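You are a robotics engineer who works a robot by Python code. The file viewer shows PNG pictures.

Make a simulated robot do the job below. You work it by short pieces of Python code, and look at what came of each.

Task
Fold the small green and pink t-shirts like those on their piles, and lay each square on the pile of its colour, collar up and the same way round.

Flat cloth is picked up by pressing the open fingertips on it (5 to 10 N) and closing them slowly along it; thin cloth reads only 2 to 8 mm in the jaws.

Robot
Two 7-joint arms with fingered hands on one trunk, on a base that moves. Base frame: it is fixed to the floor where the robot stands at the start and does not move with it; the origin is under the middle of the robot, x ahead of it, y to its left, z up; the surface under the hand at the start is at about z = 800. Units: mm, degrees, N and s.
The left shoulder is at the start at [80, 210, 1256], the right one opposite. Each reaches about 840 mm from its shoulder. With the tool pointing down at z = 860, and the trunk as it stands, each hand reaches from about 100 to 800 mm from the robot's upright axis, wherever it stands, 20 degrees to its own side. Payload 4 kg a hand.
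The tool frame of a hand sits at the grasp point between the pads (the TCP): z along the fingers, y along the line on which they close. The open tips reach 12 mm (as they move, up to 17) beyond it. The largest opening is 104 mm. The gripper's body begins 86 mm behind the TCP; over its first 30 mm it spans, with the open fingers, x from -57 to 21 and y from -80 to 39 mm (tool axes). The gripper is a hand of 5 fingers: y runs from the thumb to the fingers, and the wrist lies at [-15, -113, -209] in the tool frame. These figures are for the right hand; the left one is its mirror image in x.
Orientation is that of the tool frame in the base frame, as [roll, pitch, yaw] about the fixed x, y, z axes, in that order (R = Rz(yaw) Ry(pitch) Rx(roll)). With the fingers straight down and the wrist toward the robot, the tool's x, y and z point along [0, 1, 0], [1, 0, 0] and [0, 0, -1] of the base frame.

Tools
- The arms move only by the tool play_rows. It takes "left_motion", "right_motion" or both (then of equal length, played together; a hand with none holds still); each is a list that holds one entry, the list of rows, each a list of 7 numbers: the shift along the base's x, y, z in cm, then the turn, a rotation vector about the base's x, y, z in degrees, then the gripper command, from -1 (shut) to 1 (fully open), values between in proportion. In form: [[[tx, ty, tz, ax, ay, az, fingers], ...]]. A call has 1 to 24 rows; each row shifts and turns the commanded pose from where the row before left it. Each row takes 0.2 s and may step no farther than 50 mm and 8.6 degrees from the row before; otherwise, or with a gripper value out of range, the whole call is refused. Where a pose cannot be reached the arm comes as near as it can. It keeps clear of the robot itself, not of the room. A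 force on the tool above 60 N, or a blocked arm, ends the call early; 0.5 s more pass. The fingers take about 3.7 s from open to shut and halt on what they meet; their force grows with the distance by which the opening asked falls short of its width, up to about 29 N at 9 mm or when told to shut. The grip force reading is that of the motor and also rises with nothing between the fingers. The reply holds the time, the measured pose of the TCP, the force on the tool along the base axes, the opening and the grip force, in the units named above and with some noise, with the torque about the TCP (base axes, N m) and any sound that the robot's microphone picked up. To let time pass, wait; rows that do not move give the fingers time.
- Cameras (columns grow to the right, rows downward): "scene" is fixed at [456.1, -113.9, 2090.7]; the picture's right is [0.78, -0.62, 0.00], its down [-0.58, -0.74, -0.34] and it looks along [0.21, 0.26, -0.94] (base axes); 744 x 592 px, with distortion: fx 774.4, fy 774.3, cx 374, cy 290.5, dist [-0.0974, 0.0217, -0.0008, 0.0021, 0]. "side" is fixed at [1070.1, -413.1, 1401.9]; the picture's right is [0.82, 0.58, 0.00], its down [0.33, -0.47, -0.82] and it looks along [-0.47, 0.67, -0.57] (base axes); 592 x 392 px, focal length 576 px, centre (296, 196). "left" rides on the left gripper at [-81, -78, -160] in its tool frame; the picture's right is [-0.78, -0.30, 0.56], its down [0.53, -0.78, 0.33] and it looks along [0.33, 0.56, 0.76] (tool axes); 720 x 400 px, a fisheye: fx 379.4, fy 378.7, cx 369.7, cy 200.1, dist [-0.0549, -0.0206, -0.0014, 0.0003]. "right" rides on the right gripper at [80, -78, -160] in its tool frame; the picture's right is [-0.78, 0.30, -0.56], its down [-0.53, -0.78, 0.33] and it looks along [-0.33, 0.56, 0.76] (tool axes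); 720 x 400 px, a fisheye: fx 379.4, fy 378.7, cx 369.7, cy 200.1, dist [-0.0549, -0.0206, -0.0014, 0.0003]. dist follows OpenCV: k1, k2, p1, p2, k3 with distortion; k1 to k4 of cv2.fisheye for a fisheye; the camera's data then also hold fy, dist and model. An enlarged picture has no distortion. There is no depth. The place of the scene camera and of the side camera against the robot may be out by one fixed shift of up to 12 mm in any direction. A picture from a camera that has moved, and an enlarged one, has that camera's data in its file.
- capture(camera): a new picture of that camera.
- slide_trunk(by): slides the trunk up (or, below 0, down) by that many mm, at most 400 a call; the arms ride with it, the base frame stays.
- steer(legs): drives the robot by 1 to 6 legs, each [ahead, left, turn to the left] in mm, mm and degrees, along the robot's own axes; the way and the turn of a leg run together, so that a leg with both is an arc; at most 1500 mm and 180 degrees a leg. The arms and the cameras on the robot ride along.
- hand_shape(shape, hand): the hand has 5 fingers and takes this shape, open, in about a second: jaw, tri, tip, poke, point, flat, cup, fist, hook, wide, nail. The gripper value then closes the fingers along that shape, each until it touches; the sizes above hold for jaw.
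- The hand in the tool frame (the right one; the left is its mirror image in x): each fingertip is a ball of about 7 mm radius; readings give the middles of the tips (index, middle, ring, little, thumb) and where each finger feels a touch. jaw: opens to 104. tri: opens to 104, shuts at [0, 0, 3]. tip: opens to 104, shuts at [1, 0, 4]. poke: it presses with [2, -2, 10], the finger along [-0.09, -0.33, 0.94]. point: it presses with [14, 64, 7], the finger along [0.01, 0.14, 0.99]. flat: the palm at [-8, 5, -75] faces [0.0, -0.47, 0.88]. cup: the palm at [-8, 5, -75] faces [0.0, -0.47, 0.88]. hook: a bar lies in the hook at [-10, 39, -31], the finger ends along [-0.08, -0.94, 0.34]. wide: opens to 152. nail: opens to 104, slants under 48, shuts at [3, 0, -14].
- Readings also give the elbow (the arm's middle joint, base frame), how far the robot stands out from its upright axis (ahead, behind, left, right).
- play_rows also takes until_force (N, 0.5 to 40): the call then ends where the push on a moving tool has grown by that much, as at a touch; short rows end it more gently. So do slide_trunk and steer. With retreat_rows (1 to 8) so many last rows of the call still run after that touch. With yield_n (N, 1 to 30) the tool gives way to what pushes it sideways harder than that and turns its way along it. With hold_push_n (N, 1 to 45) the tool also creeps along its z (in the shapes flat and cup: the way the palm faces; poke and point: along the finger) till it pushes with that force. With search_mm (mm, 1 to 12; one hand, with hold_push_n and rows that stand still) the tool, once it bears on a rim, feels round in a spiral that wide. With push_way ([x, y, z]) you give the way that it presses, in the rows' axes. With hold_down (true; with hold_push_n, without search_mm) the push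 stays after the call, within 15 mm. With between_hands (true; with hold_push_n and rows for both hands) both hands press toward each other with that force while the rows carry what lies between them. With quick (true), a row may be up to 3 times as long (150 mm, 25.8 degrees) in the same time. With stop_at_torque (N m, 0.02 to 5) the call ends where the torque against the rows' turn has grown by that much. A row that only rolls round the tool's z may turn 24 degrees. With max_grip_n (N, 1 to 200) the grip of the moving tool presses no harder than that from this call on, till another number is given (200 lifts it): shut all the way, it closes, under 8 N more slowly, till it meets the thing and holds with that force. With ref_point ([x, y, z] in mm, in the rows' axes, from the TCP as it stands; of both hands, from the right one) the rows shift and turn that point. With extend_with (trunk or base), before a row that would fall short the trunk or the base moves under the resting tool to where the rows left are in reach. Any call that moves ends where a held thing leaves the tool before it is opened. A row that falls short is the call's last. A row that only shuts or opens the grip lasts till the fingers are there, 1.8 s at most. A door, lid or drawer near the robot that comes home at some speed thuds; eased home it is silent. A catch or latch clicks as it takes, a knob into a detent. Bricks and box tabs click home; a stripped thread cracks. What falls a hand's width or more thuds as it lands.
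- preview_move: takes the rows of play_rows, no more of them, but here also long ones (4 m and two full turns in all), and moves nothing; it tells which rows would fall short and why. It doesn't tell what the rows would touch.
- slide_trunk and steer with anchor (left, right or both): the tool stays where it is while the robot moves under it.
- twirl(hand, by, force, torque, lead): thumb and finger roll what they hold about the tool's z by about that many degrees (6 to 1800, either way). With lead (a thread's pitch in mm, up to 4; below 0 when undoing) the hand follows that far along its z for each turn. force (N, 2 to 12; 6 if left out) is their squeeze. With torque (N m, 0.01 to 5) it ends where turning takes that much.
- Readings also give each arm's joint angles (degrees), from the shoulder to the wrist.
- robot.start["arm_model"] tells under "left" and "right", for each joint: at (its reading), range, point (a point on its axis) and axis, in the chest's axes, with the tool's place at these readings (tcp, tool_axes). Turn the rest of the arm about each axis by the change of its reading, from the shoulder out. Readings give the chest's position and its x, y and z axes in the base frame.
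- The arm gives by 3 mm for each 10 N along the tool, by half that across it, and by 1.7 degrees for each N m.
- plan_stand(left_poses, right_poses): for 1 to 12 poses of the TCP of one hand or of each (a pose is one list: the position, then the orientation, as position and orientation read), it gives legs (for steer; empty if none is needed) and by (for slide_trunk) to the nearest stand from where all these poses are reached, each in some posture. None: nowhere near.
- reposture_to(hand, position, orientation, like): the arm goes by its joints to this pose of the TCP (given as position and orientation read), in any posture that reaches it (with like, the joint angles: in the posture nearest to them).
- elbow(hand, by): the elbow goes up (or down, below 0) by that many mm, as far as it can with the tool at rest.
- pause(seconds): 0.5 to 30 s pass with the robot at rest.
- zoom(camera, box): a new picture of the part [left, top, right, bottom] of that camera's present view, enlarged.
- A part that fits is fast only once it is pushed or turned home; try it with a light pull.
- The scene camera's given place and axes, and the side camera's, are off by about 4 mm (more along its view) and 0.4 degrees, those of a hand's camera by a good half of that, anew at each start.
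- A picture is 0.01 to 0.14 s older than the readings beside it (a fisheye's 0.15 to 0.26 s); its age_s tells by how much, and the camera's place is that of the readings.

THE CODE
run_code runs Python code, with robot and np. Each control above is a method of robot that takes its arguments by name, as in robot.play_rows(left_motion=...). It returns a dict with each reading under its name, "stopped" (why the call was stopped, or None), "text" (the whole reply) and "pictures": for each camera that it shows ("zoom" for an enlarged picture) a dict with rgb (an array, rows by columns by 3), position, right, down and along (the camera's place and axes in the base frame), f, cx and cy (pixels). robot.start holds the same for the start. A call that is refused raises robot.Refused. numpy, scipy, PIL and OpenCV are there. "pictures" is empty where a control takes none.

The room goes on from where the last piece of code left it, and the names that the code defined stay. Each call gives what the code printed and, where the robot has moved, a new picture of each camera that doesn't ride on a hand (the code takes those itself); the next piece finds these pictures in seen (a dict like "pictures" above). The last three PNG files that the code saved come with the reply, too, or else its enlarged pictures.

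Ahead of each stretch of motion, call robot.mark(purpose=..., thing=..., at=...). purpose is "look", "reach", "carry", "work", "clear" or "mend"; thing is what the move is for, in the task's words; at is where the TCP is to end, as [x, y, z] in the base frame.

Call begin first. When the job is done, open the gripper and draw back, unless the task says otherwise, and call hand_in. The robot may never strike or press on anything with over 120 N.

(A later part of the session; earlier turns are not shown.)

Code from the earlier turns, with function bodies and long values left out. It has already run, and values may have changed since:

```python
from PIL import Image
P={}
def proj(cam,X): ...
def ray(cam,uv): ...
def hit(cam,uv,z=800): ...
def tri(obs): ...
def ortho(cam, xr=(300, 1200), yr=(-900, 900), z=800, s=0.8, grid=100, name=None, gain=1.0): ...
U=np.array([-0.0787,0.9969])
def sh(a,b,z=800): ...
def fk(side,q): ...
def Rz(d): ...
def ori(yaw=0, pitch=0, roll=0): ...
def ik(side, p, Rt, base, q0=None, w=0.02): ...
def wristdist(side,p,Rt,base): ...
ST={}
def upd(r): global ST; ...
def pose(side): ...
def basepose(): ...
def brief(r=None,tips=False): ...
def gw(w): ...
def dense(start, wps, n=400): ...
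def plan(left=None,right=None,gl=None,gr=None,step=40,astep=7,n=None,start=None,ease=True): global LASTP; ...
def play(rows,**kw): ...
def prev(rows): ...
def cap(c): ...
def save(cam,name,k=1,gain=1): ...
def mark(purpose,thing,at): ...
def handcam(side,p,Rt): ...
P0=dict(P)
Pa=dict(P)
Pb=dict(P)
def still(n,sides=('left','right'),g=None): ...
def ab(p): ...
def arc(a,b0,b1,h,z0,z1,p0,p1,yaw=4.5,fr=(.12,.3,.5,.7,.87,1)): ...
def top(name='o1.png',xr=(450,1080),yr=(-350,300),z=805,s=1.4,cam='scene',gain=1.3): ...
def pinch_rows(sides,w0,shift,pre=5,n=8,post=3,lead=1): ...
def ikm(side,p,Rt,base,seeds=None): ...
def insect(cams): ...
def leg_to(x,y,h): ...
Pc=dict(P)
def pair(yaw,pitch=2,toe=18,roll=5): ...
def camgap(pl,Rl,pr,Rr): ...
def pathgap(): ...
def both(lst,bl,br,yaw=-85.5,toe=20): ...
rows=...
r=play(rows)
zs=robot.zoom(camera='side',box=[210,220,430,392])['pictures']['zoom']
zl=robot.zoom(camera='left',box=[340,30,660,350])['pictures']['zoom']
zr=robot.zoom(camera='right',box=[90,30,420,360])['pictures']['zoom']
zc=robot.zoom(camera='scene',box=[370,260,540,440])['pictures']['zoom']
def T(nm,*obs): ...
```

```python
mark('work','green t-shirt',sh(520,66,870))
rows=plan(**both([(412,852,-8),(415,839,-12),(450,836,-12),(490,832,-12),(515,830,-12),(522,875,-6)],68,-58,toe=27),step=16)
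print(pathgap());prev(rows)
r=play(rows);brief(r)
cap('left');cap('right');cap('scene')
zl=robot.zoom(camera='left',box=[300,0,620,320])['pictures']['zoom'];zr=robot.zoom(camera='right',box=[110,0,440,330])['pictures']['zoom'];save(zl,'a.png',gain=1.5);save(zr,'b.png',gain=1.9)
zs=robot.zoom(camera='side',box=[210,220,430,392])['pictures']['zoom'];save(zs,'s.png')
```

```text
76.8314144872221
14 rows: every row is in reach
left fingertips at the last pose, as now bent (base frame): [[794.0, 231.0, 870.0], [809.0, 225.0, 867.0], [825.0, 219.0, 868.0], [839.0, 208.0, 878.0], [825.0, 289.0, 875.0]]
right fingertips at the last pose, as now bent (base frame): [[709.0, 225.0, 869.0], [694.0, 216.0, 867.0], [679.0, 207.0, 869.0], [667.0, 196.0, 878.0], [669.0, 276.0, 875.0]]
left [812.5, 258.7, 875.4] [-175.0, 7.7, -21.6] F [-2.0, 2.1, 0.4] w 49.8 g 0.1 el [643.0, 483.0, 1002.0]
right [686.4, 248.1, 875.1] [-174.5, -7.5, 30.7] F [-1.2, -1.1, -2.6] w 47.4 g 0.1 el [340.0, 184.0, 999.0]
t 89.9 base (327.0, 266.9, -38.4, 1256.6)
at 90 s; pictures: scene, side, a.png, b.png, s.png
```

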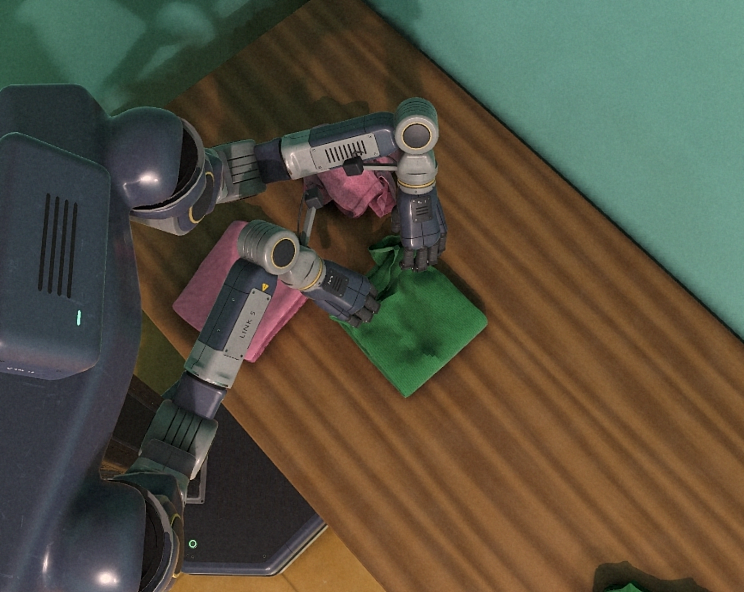

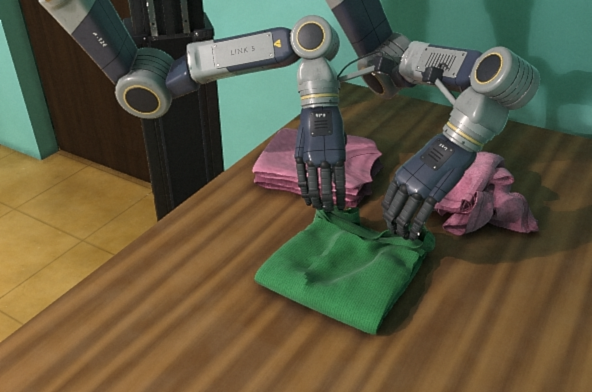

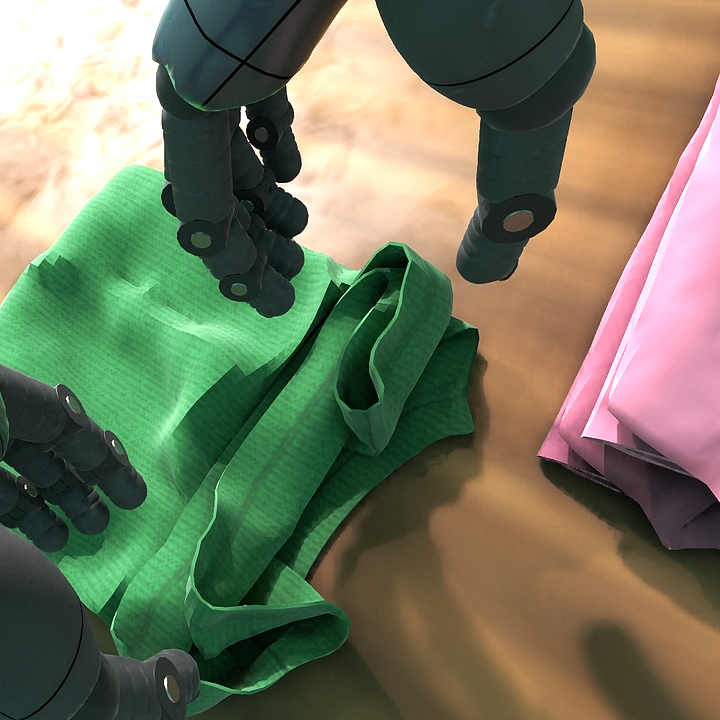

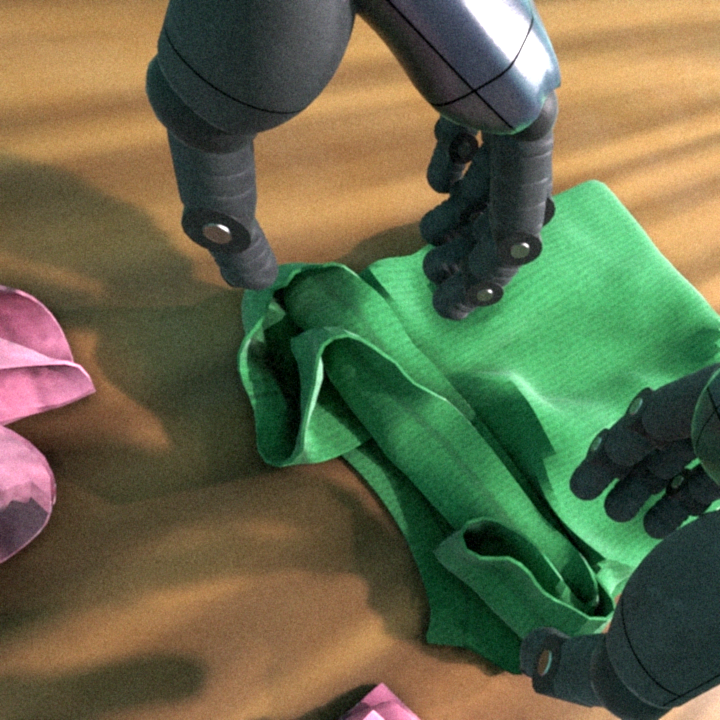

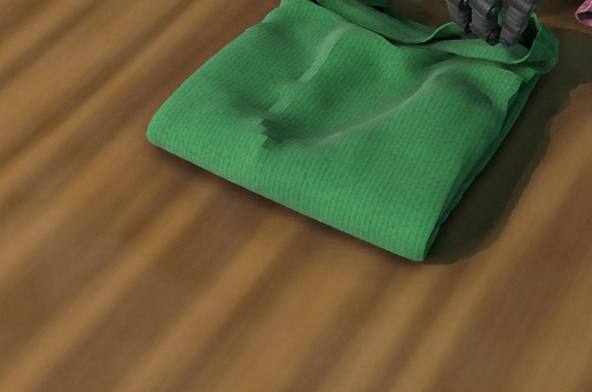

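```python
zc=robot.zoom(camera='scene',box=[320,225,500,405])['pictures']['zoom'];save(zc,'c.png',gain=1.5)
T('near flap edge',(zl,(375,455)),(zr,(435,548)))
T('far flap tip',(zl,(349,628)),(zr,(272,462)))
T('far flap top',(zl,(190,590)),(zr,(325,332)))
T('collar near',(zl,(474,431)),(zr,(428,642)))
T('pink corner',(zl,(539,457)),(zr,(381,684)))
T('fold far',(zs,(421,259)),(zr,(598,181)))
T('fold near',(zs,(149,137)),(zl,(135,166)))
T('band edge mid',(zl,(218,485)),(zr,(472,418)))
T('band near end',(zl,(388,243)),(zr,(605,610)))
ortho(zl,xr=(620,920),yr=(40,360),z=830,s=2.4,grid=50,name='o1.png',gain=1.5);
ortho(zr,xr=(620,920),yr=(40,360),z=830,s=2.4,grid=50,name='o2.png',gain=1.9);
```

```text
near flap edge [721. 271. 811.] ab [541. -22.] err 0.7
far flap tip [780. 306. 818.] ab [572.  40.] err 0.8
far flap top [805. 271. 857.] ab [535.  61.] err 4.6
collar near [690. 291. 803.] ab [564. -51.] err 0.6
pink corner [688. 314. 804.] ab [587. -52.] err 0.1
fold far [857.  76. 816.] ab [336.  99.] err 3.0
fold near [661.  63. 818.] ab [339. -98.] err 1.6
band edge mid [769. 218. 792.] ab [485.  21.] err 0.2
band near end [666. 239. 856.] ab [514. -79.] err 2.7
at 90 s; pictures: c.png, o1.png, o2.png
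```

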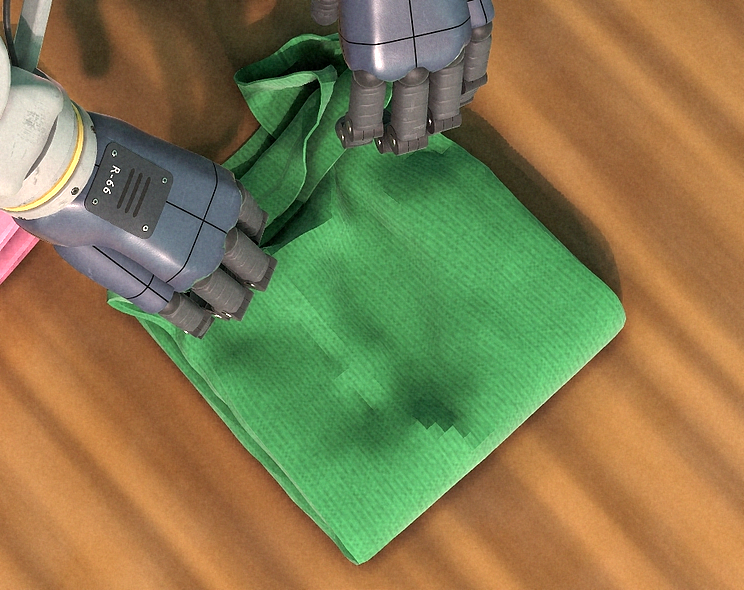

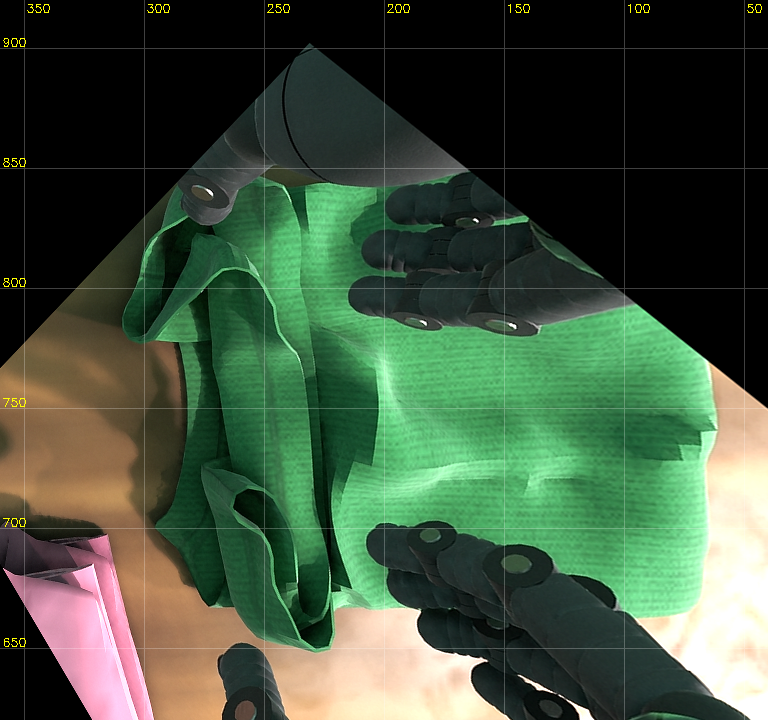

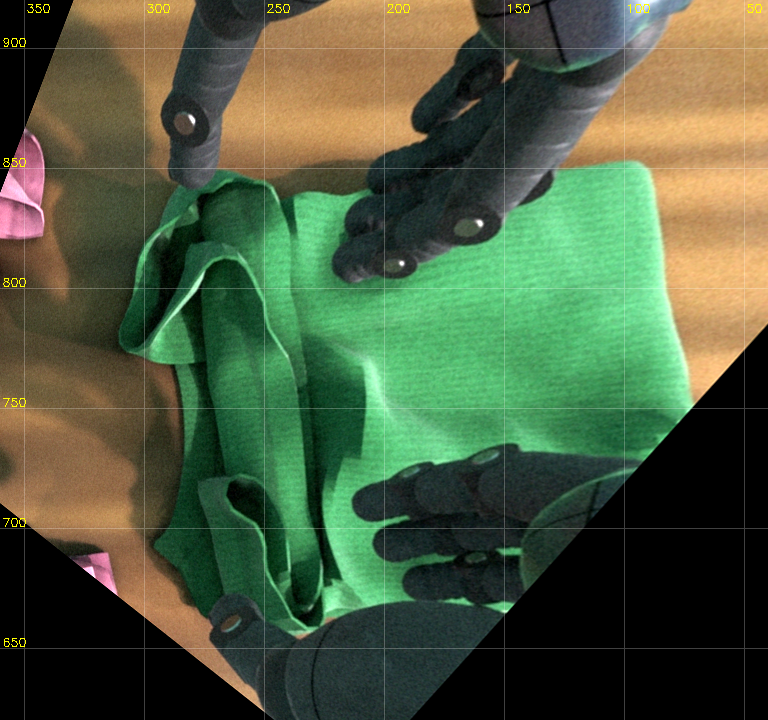

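```python
Rl,Rr=pair(-85.5,-1,18,12)
pl=sh(469,48,836);pr=sh(469,-52,836)
rows=plan(left=[(sh(480,53,872),Rl),(pl,Rl)],right=[(sh(480,-54,872),Rr),(pr,Rr)],gl=gw(10),gr=gw(10),n=8)
print(pathgap());prev(rows)
mark('work','green t-shirt',sh(485,63,825))
r=play(rows);brief(r)
n=18;out={}
for s,Rt in(('left',Rl),('right',Rr)):
    d=(-30*U-47*Rt[:2,1]/np.linalg.norm(Rt[:2,1]))/10/n
    out[s+'_motion']=[[[0,0,0,0,0,0,gw(10)]]*6+[[float(d[0]),float(d[1]),0,0,0,0,gw(10+94*(i+1)/n)] for i in range(n)]]
r=play(out,hold_push_n=4,push_way=[0,0,-1]);brief(r,True)
cap('left');cap('right');cap('scene')
zl=robot.zoom(camera='left',box=[320,40,660,380])['pictures']['zoom'];zr=robot.zoom(camera='right',box=[90,40,430,380])['pictures']['zoom'];save(zl,'a.png',gain=1.5);save(zr,'b.png',gain=1.9)
zs=robot.zoom(camera='side',box=[230,190,450,360])['pictures']['zoom'];save(zs,'s.png')
```

```text
63.19213737302258
8 rows: every row is in reach
left fingertips at the last pose, as now bent (base frame): [[782.0, 174.0, 833.0], [798.0, 171.0, 829.0], [814.0, 165.0, 828.0], [831.0, 159.0, 838.0], [804.0, 236.0, 834.0]]
right fingertips at the last pose, as now bent (base frame): [[716.0, 170.0, 833.0], [700.0, 163.0, 829.0], [684.0, 156.0, 830.0], [669.0, 148.0, 838.0], [685.0, 227.0, 834.0]]
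left [796.0, 204.0, 835.7] [-178.5, 12.6, -13.7] F [-0.6, 1.1, 1.0] w 8.6 g 0.0 el [633.0, 460.0, 989.0]
right [696.7, 196.5, 835.9] [-179.2, -12.3, 22.6] F [-0.4, -1.2, 1.8] w 8.6 g 0.0 el [327.0, 157.0, 983.0]
t 92.0 base (327.0, 266.9, -38.4, 1256.5)
left [808.9, 220.7, 824.9] [-178.9, 12.5, -13.7] F [-0.6, 2.7, 2.9] w 104.0 g 0.0 el [635.0, 464.0, 991.0]
    [[-7.2, 58.9, 3.0], [10.3, 63.2, 5.0], [27.4, 63.0, 0.1], [42.7, 56.9, -18.9], [-0.1, -59.1, 1.6]] [67.4, 29.7, -59.7, 78.2, 63.1, -93.8, -68.1]
right [680.5, 211.6, 821.7] [-179.6, -12.3, 22.7] F [-0.3, 0.1, 2.7] w 103.0 g 0.1 el [317.0, 153.0, 979.0]
    [[5.7, 57.0, 2.4], [-11.0, 63.3, 2.7], [-27.2, 63.5, -0.5], [-42.8, 57.5, -19.1], [0.0, -59.9, 1.9]] [-94.0, 26.0, 28.5, 71.7, -49.8, -87.4, 99.1]
t 97.6 base (327.0, 266.9, -38.4, 1256.6)
at 98 s; pictures: scene, side, a.png, b.png, s.png
```

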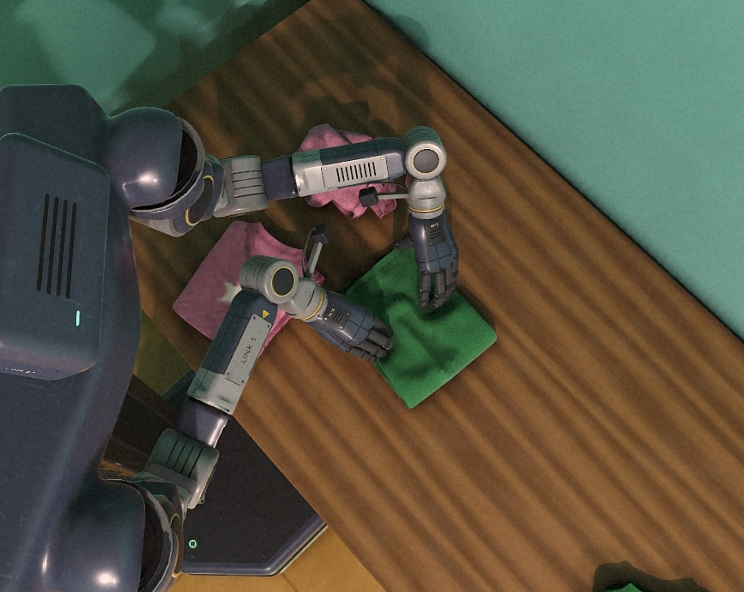

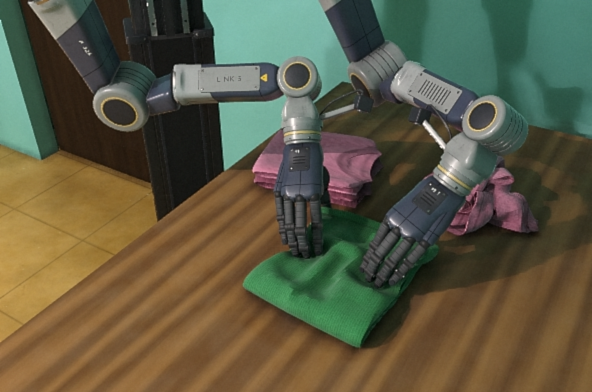

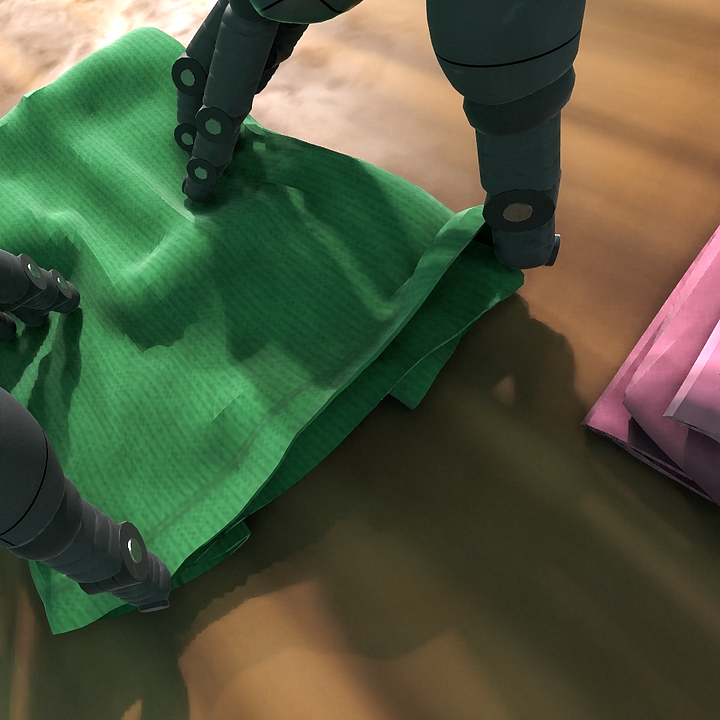

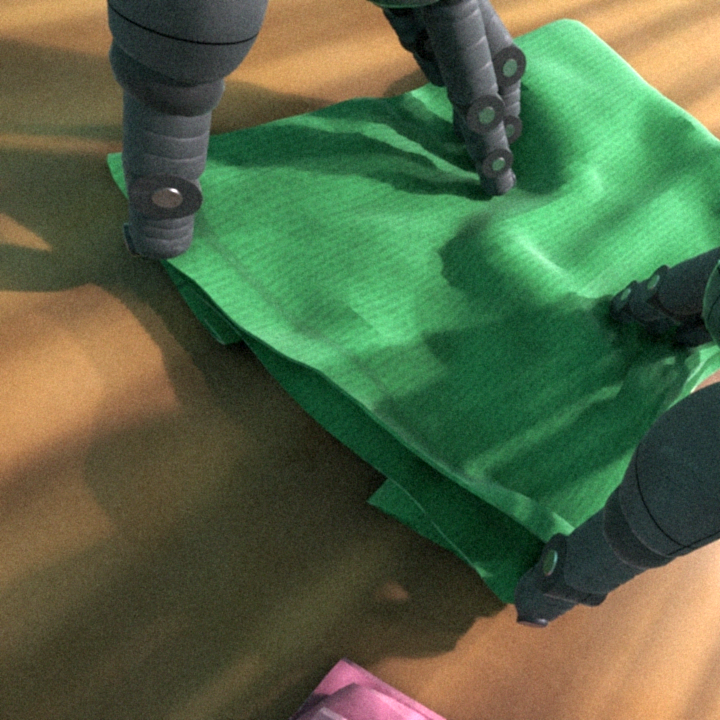

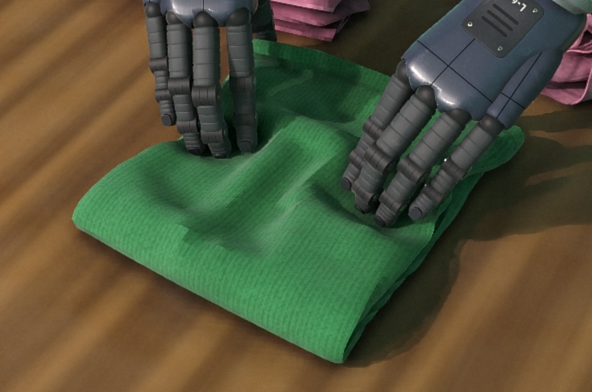

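```python
T('hem far',(zl,(52,633)),(zr,(108,154)))
T('near flap',(zl,(413,408)),(zr,(368,502)))
T('far flap',(zl,(250,533)),(zr,(222,343)))
Rl,Rr=pair(-85.5,2,20,5)
mark('reach','green t-shirt',sh(345,72,875))
A,B=pair(-85.5,0,19,10)
rows=plan(left=[(sh(484,62,868),A),(sh(420,68,885),Rl),(sh(345,72,878),Rl)],right=[(sh(485,-67,868),B),(sh(420,-70,885),Rr),(sh(345,-72,878),Rr)],gl=lambda f:gw(104 if f<.2 else 56),gr=lambda f:gw(104 if f<.2 else 56),step=22)
r=play(rows);brief(r)
cap('left');cap('right');cap('scene')
save(P['left'],'a.png',gain=1.3);save(P['right'],'b.png',gain=1.6)
zs=robot.zoom(camera='side',box=[230,190,450,360])['pictures']['zoom'];save(zs,'s.png')
```

```text
hem far [864. 269. 813.] ab [528. 121.] err 1.2
near flap [718. 281. 803.] ab [551. -24.] err 0.1
far flap [788. 281. 806.] ab [546.  46.] err 0.7
left [830.3, 82.0, 877.3] [178.2, 4.4, -15.3] F [-0.5, 1.4, 2.2] w 56.2 g 0.0 el [701.0, 416.0, 1019.0]
right [686.0, 70.9, 876.8] [178.4, -4.2, 24.3] F [0.5, 0.9, 0.7] w 55.4 g 0.1 el [331.0, 121.0, 973.0]
t 100.5 base (327.0, 266.9, -38.4, 1256.6)
at 100 s; pictures: scene, side, a.png, b.png, s.png
```

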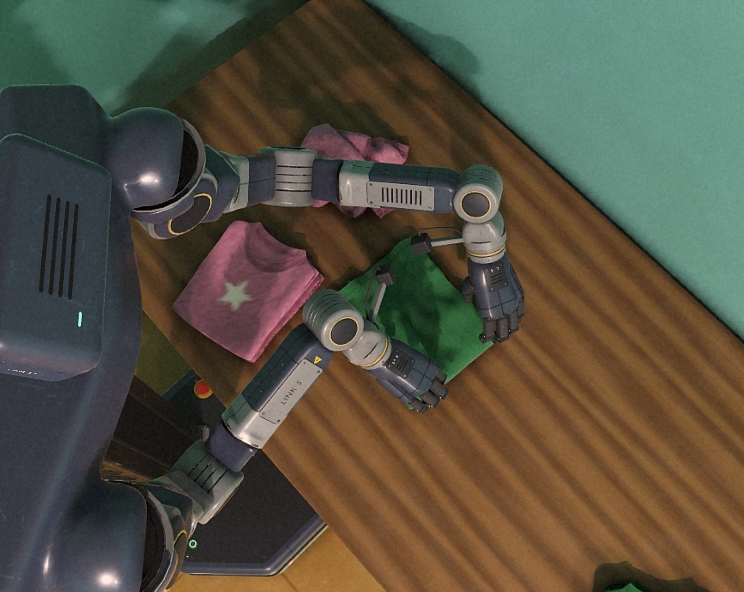

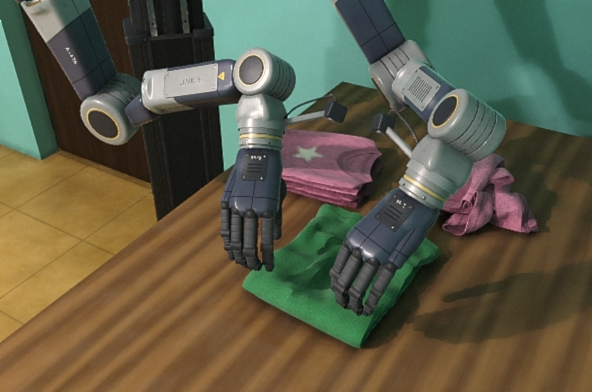

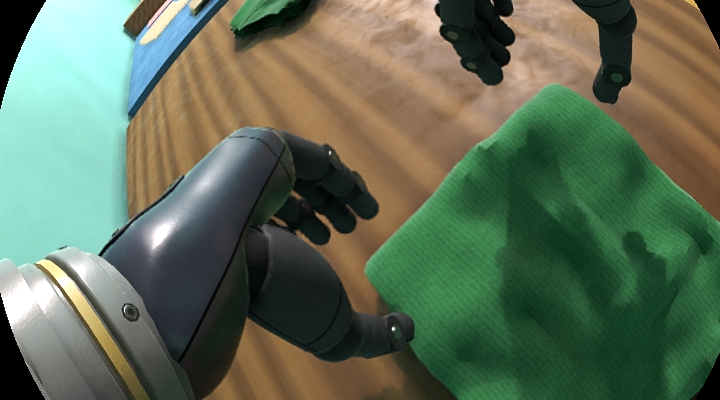

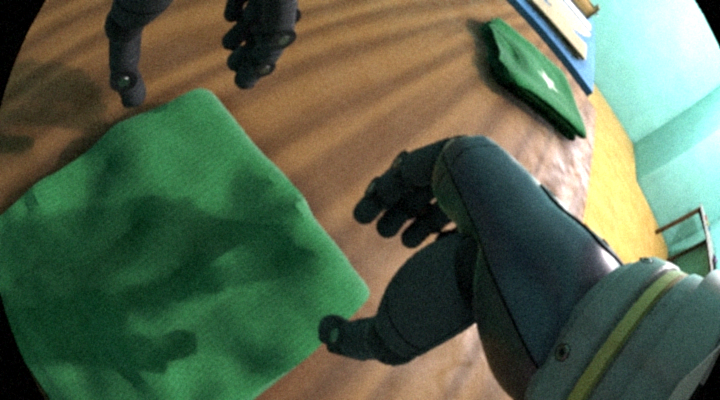

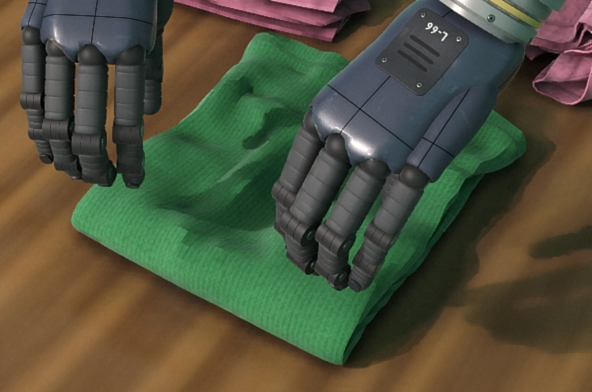

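```python
Fn=T('fold near',(P['left'],(553,84)),(P['right'],(369,293)),(zs,(72,217)))
Ff=T('fold far',(P['left'],(365,269)),(P['right'],(208,88)),(zs,(342,362)))
zc=robot.zoom(camera='scene',box=[320,225,500,405])['pictures']['zoom'];save(zc,'c.png',gain=1.5)
zg4=robot.zoom(camera='right',box=[460,0,610,150])['pictures']['zoom']
ortho(Pc['right'],xr=(500,850),yr=(-680,-330),z=833,s=2,grid=50,name='o1.png',gain=1.5);
ortho(zg4,xr=(500,850),yr=(-680,-330),z=833,s=2,grid=50,name='o2.png',gain=1.3);
```

```text
fold near [659.  42. 822.] ab [ 318. -101.] err 2.9
fold far [852.  42. 819.] ab [303.  91.] err 1.5
at 100 s; pictures: c.png, o1.png, o2.png
```

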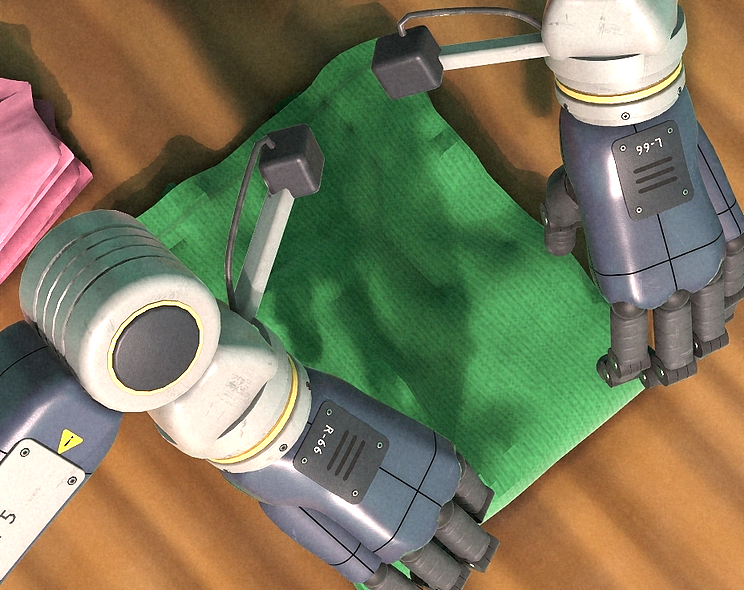

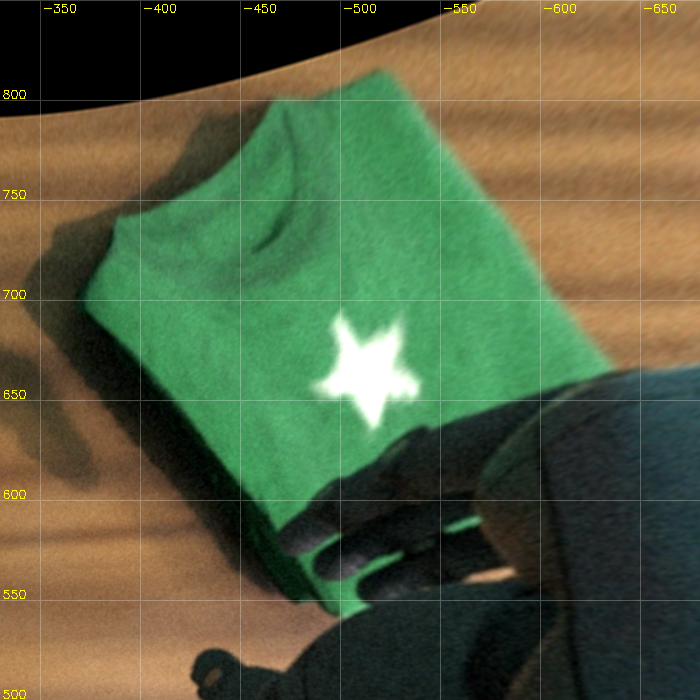

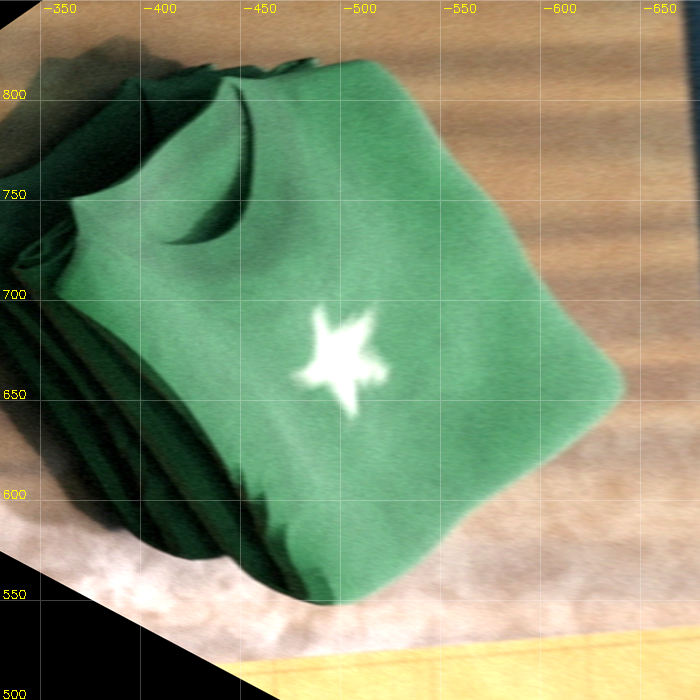

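```python
def tips(side,w):
    h=w/2+7.3; sx=1 if side=='right' else -1
    return np.array([[6*sx,h,4],[-11*sx,h,4],[-27*sx,h+1,0],[-43*sx,h+3,-12],[0,-h-.5,3.2]])
Rl,Rr=pair(-90,-28,20,4)
for s,Rt,p in(('left',Rl,[824,53,831]),('right',Rr,[687,53,831])):
    print(s,(np.array(p)+tips(s,46)@Rt.T).round().tolist(),ikm(s,p,Rt,basepose()))
    print('  shut',(np.array(p)+[0,13,-8]+tips(s,11)@Rt.T).round().tolist())
print(camgap([824,53,831],Rl,[687,53,831],Rr))
A,B=pair(-90,-15,20,4)
rows=plan(left=[((826,58,865),A),((824,52,836),Rl)],right=[((686,52,865),B),((687,52,836),Rr)],gl=gw(46),gr=gw(46))
prev(rows)
hd=np.radians(37.8);GU=np.array([np.cos(hd),np.sin(hd)]);GV=np.array([-GU[1],GU[0]]);GO=np.array([596,-573.])
def gp(a,b,z): return np.array([*(GO+a*GU+b*GV),z])
for base in [(200,-620,25,1256),(230,-600,15,1256),(220,-680,30,1256)]:
    print(base)
    for a,z,pt in[(215,1090,15),(120,1000,25),(20,865,35),(-40,880,25)]:
        A,B=pair(37.8,pt,20,4)
        l=ikm('left',gp(a,68,z),A,base);r_=ikm('right',gp(a,-68,z),B,base)
        print(a,z,'L',round(l[1]),l[0].round(),l[2].round(),'R',round(r_[1]),r_[0].round(),r_[2].round())
```

```text
left [[808.0, 31.0, 815.0], [824.0, 27.0, 812.0], [839.0, 20.0, 811.0], [854.0, 8.0, 817.0], [834.0, 80.0, 842.0]] (array([ 16.7,  55.6, -60.5,  44.7,  62.6, -85.8, -46.7]), np.float64(0.011402938541653442), array([ 751.9,  306.7, 1080.2]))
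  shut [[814.0, 59.0, 815.0], [830.0, 54.0, 811.0], [845.0, 47.0, 811.0], [860.0, 35.0, 817.0], [828.0, 79.0, 826.0]]
right [[703.0, 31.0, 815.0], [687.0, 27.0, 812.0], [672.0, 20.0, 811.0], [657.0, 8.0, 817.0], [677.0, 80.0, 842.0]] (array([-67.3,  22.3,  40.7,  86. , -17.4, -86.9,  61.9]), np.float64(0.005413368544484233), array([340.9, 110.4, 973.5]))
  shut [[697.0, 59.0, 815.0], [681.0, 54.0, 811.0], [666.0, 47.0, 811.0], [651.0, 35.0, 817.0], [683.0, 79.0, 826.0]]
58.773406000389976
6 rows: every row is in reach
left fingertips at the last pose, as now bent (base frame): [[805.0, 26.0, 818.0], [821.0, 22.0, 815.0], [837.0, 15.0, 813.0], [850.0, 3.0, 820.0], [835.0, 83.0, 849.0]]
right fingertips at the last pose, as now bent (base frame): [[706.0, 27.0, 819.0], [690.0, 22.0, 815.0], [675.0, 15.0, 814.0], [660.0, 3.0, 820.0], [675.0, 83.0, 850.0]]
(200, -620, 25, 1256)
215 1090 L 0 [  4.  57. -49.  93.  10. -91.  41.] [ 391. -266. 1081.] R 0 [-17.  50.  30.  90.  10. -97. -41.] [ 521. -623. 1052.]
120 1000 L 0 [  4.  29. -62. 108. -24. -85.  48.] [ 295. -314.  989.] R 0 [-29.  17.  47. 113.  31. -82. -49.] [ 395. -707.  966.]
20 865 L 0 [  20.   22. -111.   94.  -50.  -86.   84.] [ 256. -299.  981.] R 0 [-67. -49.  42. 106. -46.   4.  69.] [  360. -1013.  1070.]
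-40 880 L 0 [ -1. -10. -68. 103. -64. -72.  63.] [ 125. -402.  962.] R 0 [-69. -64.  37. 118.   9.  -5.  24.] [  370. -1054.  1138.]
(230, -600, 15, 1256)
215 1090 L 0 [  13.   49.  -48.  109.    4. -102.   41.] [ 438. -261. 1049.] R 0 [-26.  50.  28.  90.  11. -96. -39.] [ 523. -633. 1050.]
120 1000 L 0 [  68.  -23. -101.  119.  -51.  -65.   19.] [ 221. -489.  980.] R 0 [-37.  16.  43. 112.  31. -81. -47.] [ 396. -718.  964.]
20 865 L 0 [  24.   26. -123.   99.  -47. -104.   93.] [ 352. -276.  991.] R 0 [-79. -49.  41. 106. -47.   3.  69.] [  365. -1018.  1068.]
-40 880 L 0 [  19.   19. -118.  106.  -44. -108.   88.] [ 334. -302.  976.] R 0 [-81. -64.  37. 118.  -7.  -7.  41.] [  380. -1059.  1139.]
(220, -680, 30, 1256)
215 1090 L 0 [  7.  56. -47.  93.  14. -87.  34.] [ 369. -303. 1076.] R 0 [-19.  49.  29.  93.   6. -94. -35.] [ 528. -654. 1045.]
120 1000 L 0 [ 11.  23. -60. 111. -19. -77.  37.] [ 257. -373.  977.] R 0 [-36.  13.  46. 116.  25. -75. -39.] [ 405. -767.  961.]
20 865 L 0 [  36.   29. -126.  100.  -48.  -81.   86.] [ 236. -309. 1001.] R 0 [-66. -46.  34. 110. -55.  -8.  75.] [  410. -1049.  1059.]
-40 880 L 0 [  35.   26. -128.  110.  -40.  -89.   81.] [ 232. -321.  993.] R 0 [-77. -63.  30. 122. -42. -22.  77.] [  465. -1089.  1135.]
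at 100 s; pictures: scene, side
```

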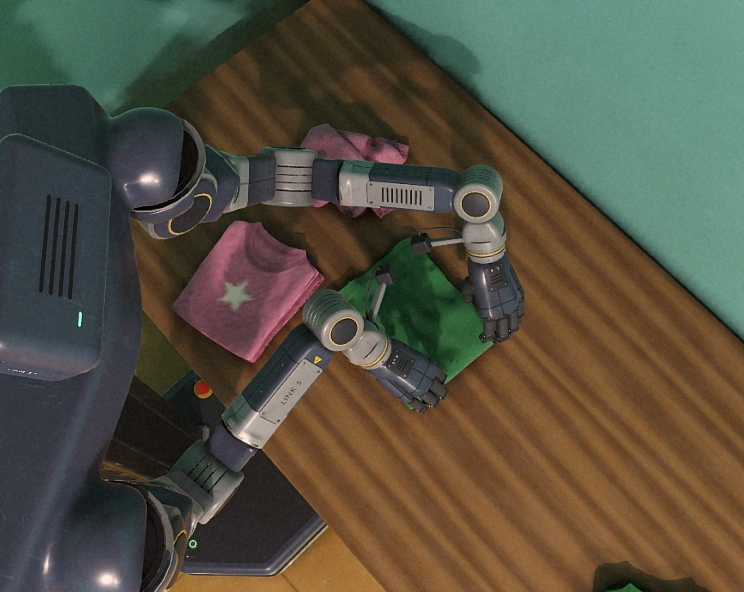

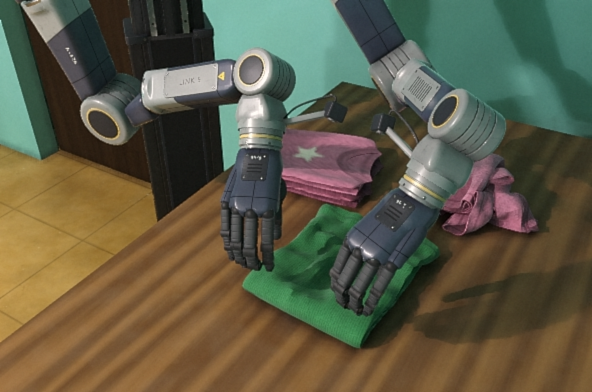

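```python
Rl,Rr=pair(-90,-28,21,5);A,B=pair(-90,-16,21,5)
rows=plan(left=[((826,56,862),A),((824,51,829.5),Rl)],right=[((686,52,862),B),((687,51,829.5),Rr)],gl=gw(48),gr=gw(48),step=20)
print(pathgap())
mark('reach','green t-shirt',(824,73,822))
r=play(rows);brief(r)
cap('left');save(P['left'],'l.png',gain=1.3)
n=10;out={}
for s in('left','right'):
    dy=[.5,.5,.3,.2,.2,.15,.15,.1,.1,.1]
    out[s+'_motion']=[[[0,dy[i],-.08,0,0,0,gw(48*(1-(i+1)/n))] for i in range(n)]+[[0,0,0,0,0,0,-1]]*3]
r=play(out,max_grip_n=16);brief(r,True)
zl=robot.zoom(camera='left',box=[280,0,660,380])['pictures']['zoom'];save(zl,'a.png',gain=1.5)
zs=robot.zoom(camera='side',box=[230,210,430,360])['pictures']['zoom'];save(zs,'s.png')
```

```text
68.42364491669063
left [824.0, 50.8, 829.2] [-153.1, 14.1, -16.6] F [-0.2, 2.0, 0.3] w 47.7 g 0.1 el [752.0, 303.0, 1082.0]
right [686.7, 50.3, 830.5] [-153.1, -14.4, 16.6] F [-1.1, -1.7, 0.4] w 48.0 g 0.1 el [333.0, 107.0, 970.0]
t 102.1 base (327.0, 266.9, -38.4, 1256.6)
left [823.2, 73.2, 822.0] [-153.2, 14.0, -16.5] F [-2.9, -0.8, 2.1] w 10.6 g 16.3 el [750.0, 325.0, 1070.0]
    [[-5.9, 12.6, 3.7], [11.3, 12.3, 3.3], [28.1, 7.9, -0.7], [42.7, 10.3, -12.1], [-2.3, -6.4, -0.4]] [20.3, 53.4, -61.1, 47.9, 62.0, -87.0, -47.8]
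right [686.8, 73.6, 822.1] [-153.2, -14.4, 16.5] F [-1.3, -2.7, 2.2] w 13.8 g 16.5 el [326.0, 108.0, 969.0]
    [[6.3, 12.7, 3.1], [-10.5, 13.1, 2.9], [-27.1, 9.9, 1.0], [-42.8, 10.2, -12.2], [1.7, -6.0, -0.3]] [-69.9, 19.6, 39.1, 86.7, -15.7, -84.4, 65.9]
t 105.4 base (327.0, 266.9, -38.4, 1256.6)
at 105 s; pictures: scene, side, l.png, a.png, s.png
```

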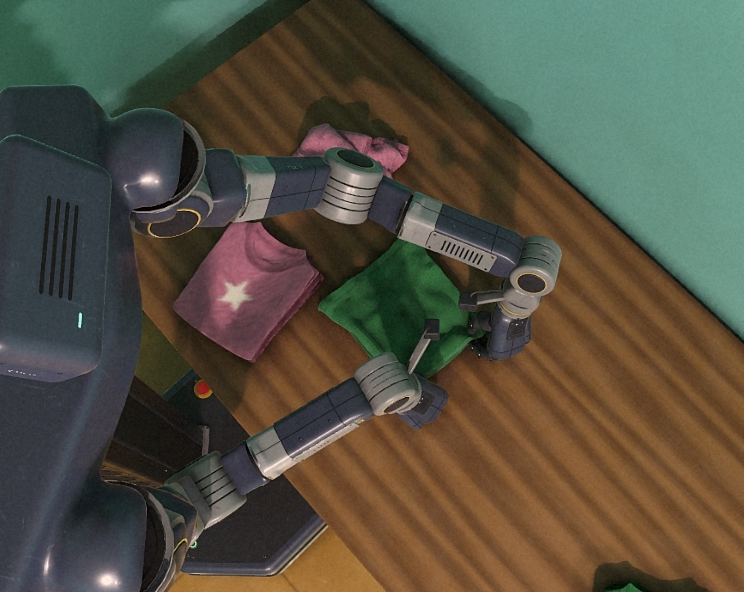

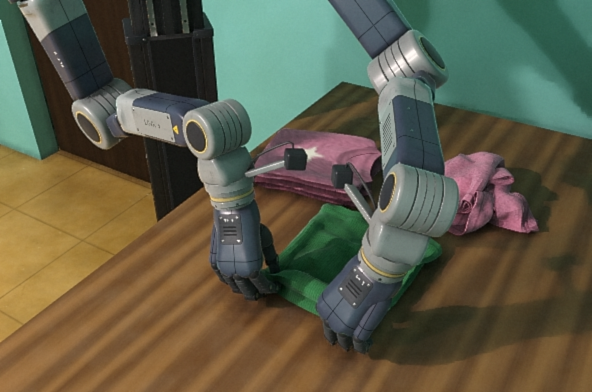

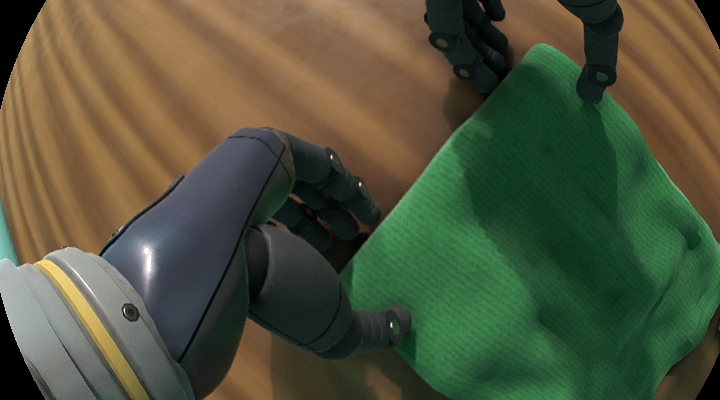

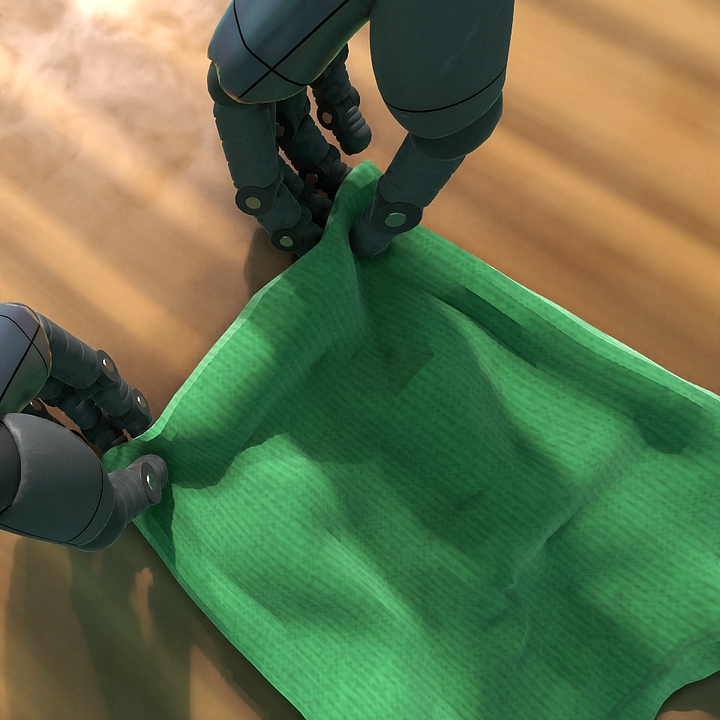

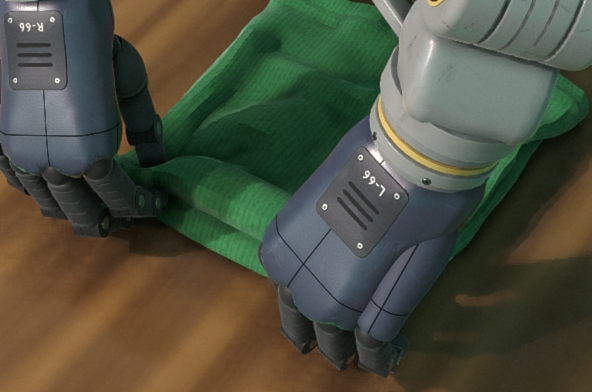

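```python
ims=[ortho(c,xr=(-400,900),yr=(-1400,100),z=0,s=0.4,grid=200,gain=1.0) for c in (P0['right'],Pb['right'],Pc['right'],Pa['right'])]
Image.fromarray(np.vstack([np.hstack(ims[:2]),np.hstack(ims[2:])])).save('o1.png')
for base in [(140,-660,25,1256),(150,-600,12,1256),(160,-720,30,1256)]:
    print(base);ql=ST['left_joint angles'];qr=ST['right_joint angles']
    for a,z,pt in[(215,1090,15),(120,1000,22),(20,865,28),(-40,880,20)]:
        A,B=pair(37.8,pt,21,5)
        l=ikm('left',gp(a,68,z),A,base,[ql]);r_=ikm('right',gp(a,-68,z),B,base,[qr]);ql=l[0];qr=r_[0]
        print(a,z,'L',round(l[1]),l[0].round(),l[2].round(),'R',round(r_[1]),r_[0].round(),r_[2].round())
```

```text
(140, -660, 25, 1256)
215 1090 L 0 [  4.  62. -45.  78.  15. -79.  35.] [ 344. -300. 1102.] R 0 [-12.  59.  26.  70.  11. -87. -42.] [ 497. -662. 1087.]
120 1000 L 0 [  8.  39. -59.  97.  -8. -77.  46.] [ 267. -324. 1017.] R 0 [-16.  30.  32.  96.  25. -81. -48.] [ 398. -719.  988.]
20 865 L 0 [ 11.   4. -65.  93. -49. -57.  58.] [ 126. -414.  957.] R 0 [-15.  -5.  30.  99.  54. -54. -67.] [ 263. -837.  959.]
-40 880 L 0 [  8.   2. -67. 102. -43. -69.  54.] [ 117. -420.  956.] R 0 [-14. -11.  31. 111.  49. -64. -57.] [ 238. -856.  965.]
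(150, -600, 12, 1256)
215 1090 L 0 [ 12.  54. -44.  93.   7. -92.  39.] [ 394. -270. 1070.] R 0 [-19.  62.  25.  64.  14. -86. -45.] [ 488. -651. 1098.]
120 1000 L 0 [ 15.  32. -61. 107. -19. -88.  49.] [ 311. -296.  996.] R 0 [-23.  34.  32.  90.  28. -83. -53.] [ 392. -694.  997.]
20 865 L 0 [  29.   23. -105.   97.  -41.  -86.   81.] [ 266. -285.  982.] R 0 [-22.   1.  33.  94.  55. -62. -73.] [ 258. -787.  956.]
-40 880 L 0 [ 22.  18. -99. 103. -38. -93.  77.] [ 253. -310.  972.] R 0 [-21.  -4.  35. 106.  50. -73. -64.] [ 236. -801.  958.]
(160, -720, 30, 1256)
215 1090 L 0 [  6.  62. -44.  76.  20. -75.  28.] [ 327. -337. 1103.] R 0 [-14.  57.  25.  73.   8. -85. -36.] [ 506. -689. 1080.]
120 1000 L 0 [ 12.  36. -56.  98.  -4. -71.  36.] [ 241. -373. 1009.] R 0 [-19.  27.  30.  99.  21. -76. -40.] [ 408. -764.  981.]
20 865 L 0 [ 11.  -4. -52.  97. -44. -43.  41.] [  91. -507.  958.] R 0 [-19. -10.  24. 103.  47. -43. -55.] [ 285. -907.  963.]
-40 880 L 0 [  9.  -9. -53. 107. -39. -55.  35.] [  70. -523.  962.] R 0 [-17. -17.  24. 115.  40. -54. -44.] [ 260. -932.  973.]
at 105 s; pictures: o1.png
```

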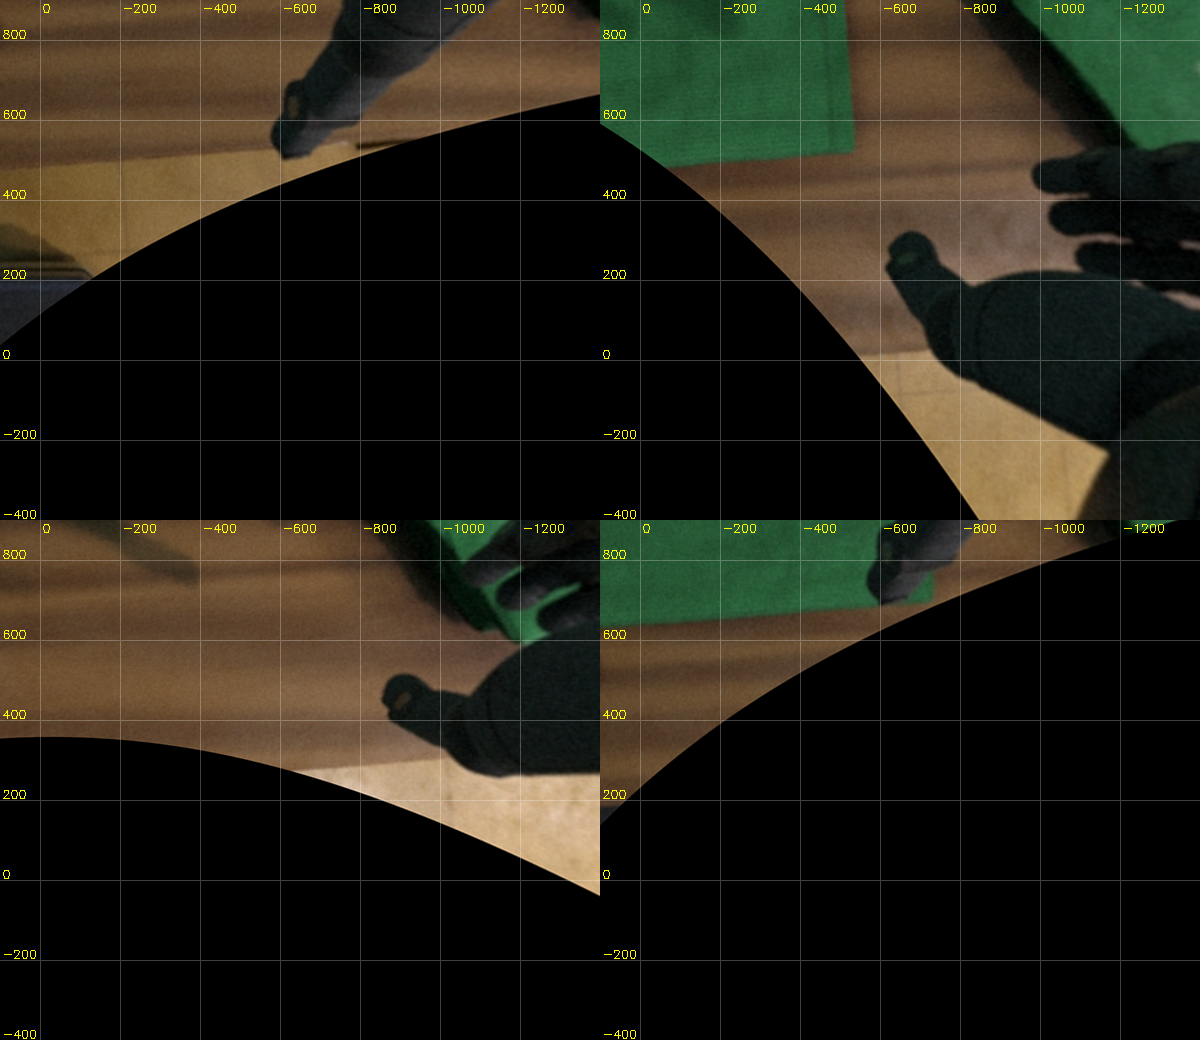

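```python
def pairpose(c,yaw,pitch,half=68.3,toe=21,roll=5):
    A,B=pair(yaw,pitch,toe,roll); v=Rz(yaw)@np.array([0,half,0])
    return (np.asarray(c)+v,A),(np.asarray(c)-v,B)
def pairpath(lst,**k):
    w=[pairpose(*x,**k) for x in lst]; return dict(left=[a for a,b in w],right=[b for a,b in w])
BF=(150,-640,22);b=basepose()
rel=Rz(-BF[2])@(gp(205,0,1095)-[BF[0],BF[1],0]); c=Rz(b[2])@rel+[b[0],b[1],0]; yw=37.8-BF[2]+b[2];print(c,yw)
rows=plan(**pairpath([((755,85,870),-90,-20),((755,100,950),-90,-6),((757,90,1030),-89,5),((762,45,1085),-78,12),((775,-50,1098),-52,15),(c,yw,15)]),step=22,astep=5)
print(pathgap());prev(rows)
mark('carry','green t-shirt',gp(20,68,865))
r=play(rows);brief(r)
cap('left');cap('right');save(P['left'],'a.png',gain=1.3);save(P['right'],'b.png',gain=1.6)
```

```text
[ 794.8 -166.6 1095. ] -22.6
66.54164651713782
28 rows: every row is in reach
left fingertips at the last pose, as now bent (base frame): [[827.0, -117.0, 1094.0], [838.0, -104.0, 1094.0], [846.0, -88.0, 1097.0], [856.0, -77.0, 1109.0], [816.0, -100.0, 1093.0]]
right fingertips at the last pose, as now bent (base frame): [[783.0, -224.0, 1095.0], [782.0, -240.0, 1095.0], [779.0, -256.0, 1096.0], [776.0, -272.0, 1109.0], [764.0, -227.0, 1093.0]]
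left [821.0, -103.4, 1094.0] [166.1, -0.6, 45.8] F [0.4, 1.3, -0.5] w 3.8 g 16.4 el [753.0, 267.0, 1104.0]
right [769.9, -229.5, 1094.1] [166.0, 0.6, 88.7] F [-1.8, -0.3, -0.7] w 13.0 g 16.2 el [512.0, -4.9, 1104.0]
t 113.1 base (327.0, 266.9, -38.4, 1256.8)
at 114 s; pictures: scene, side, a.png, b.png
```

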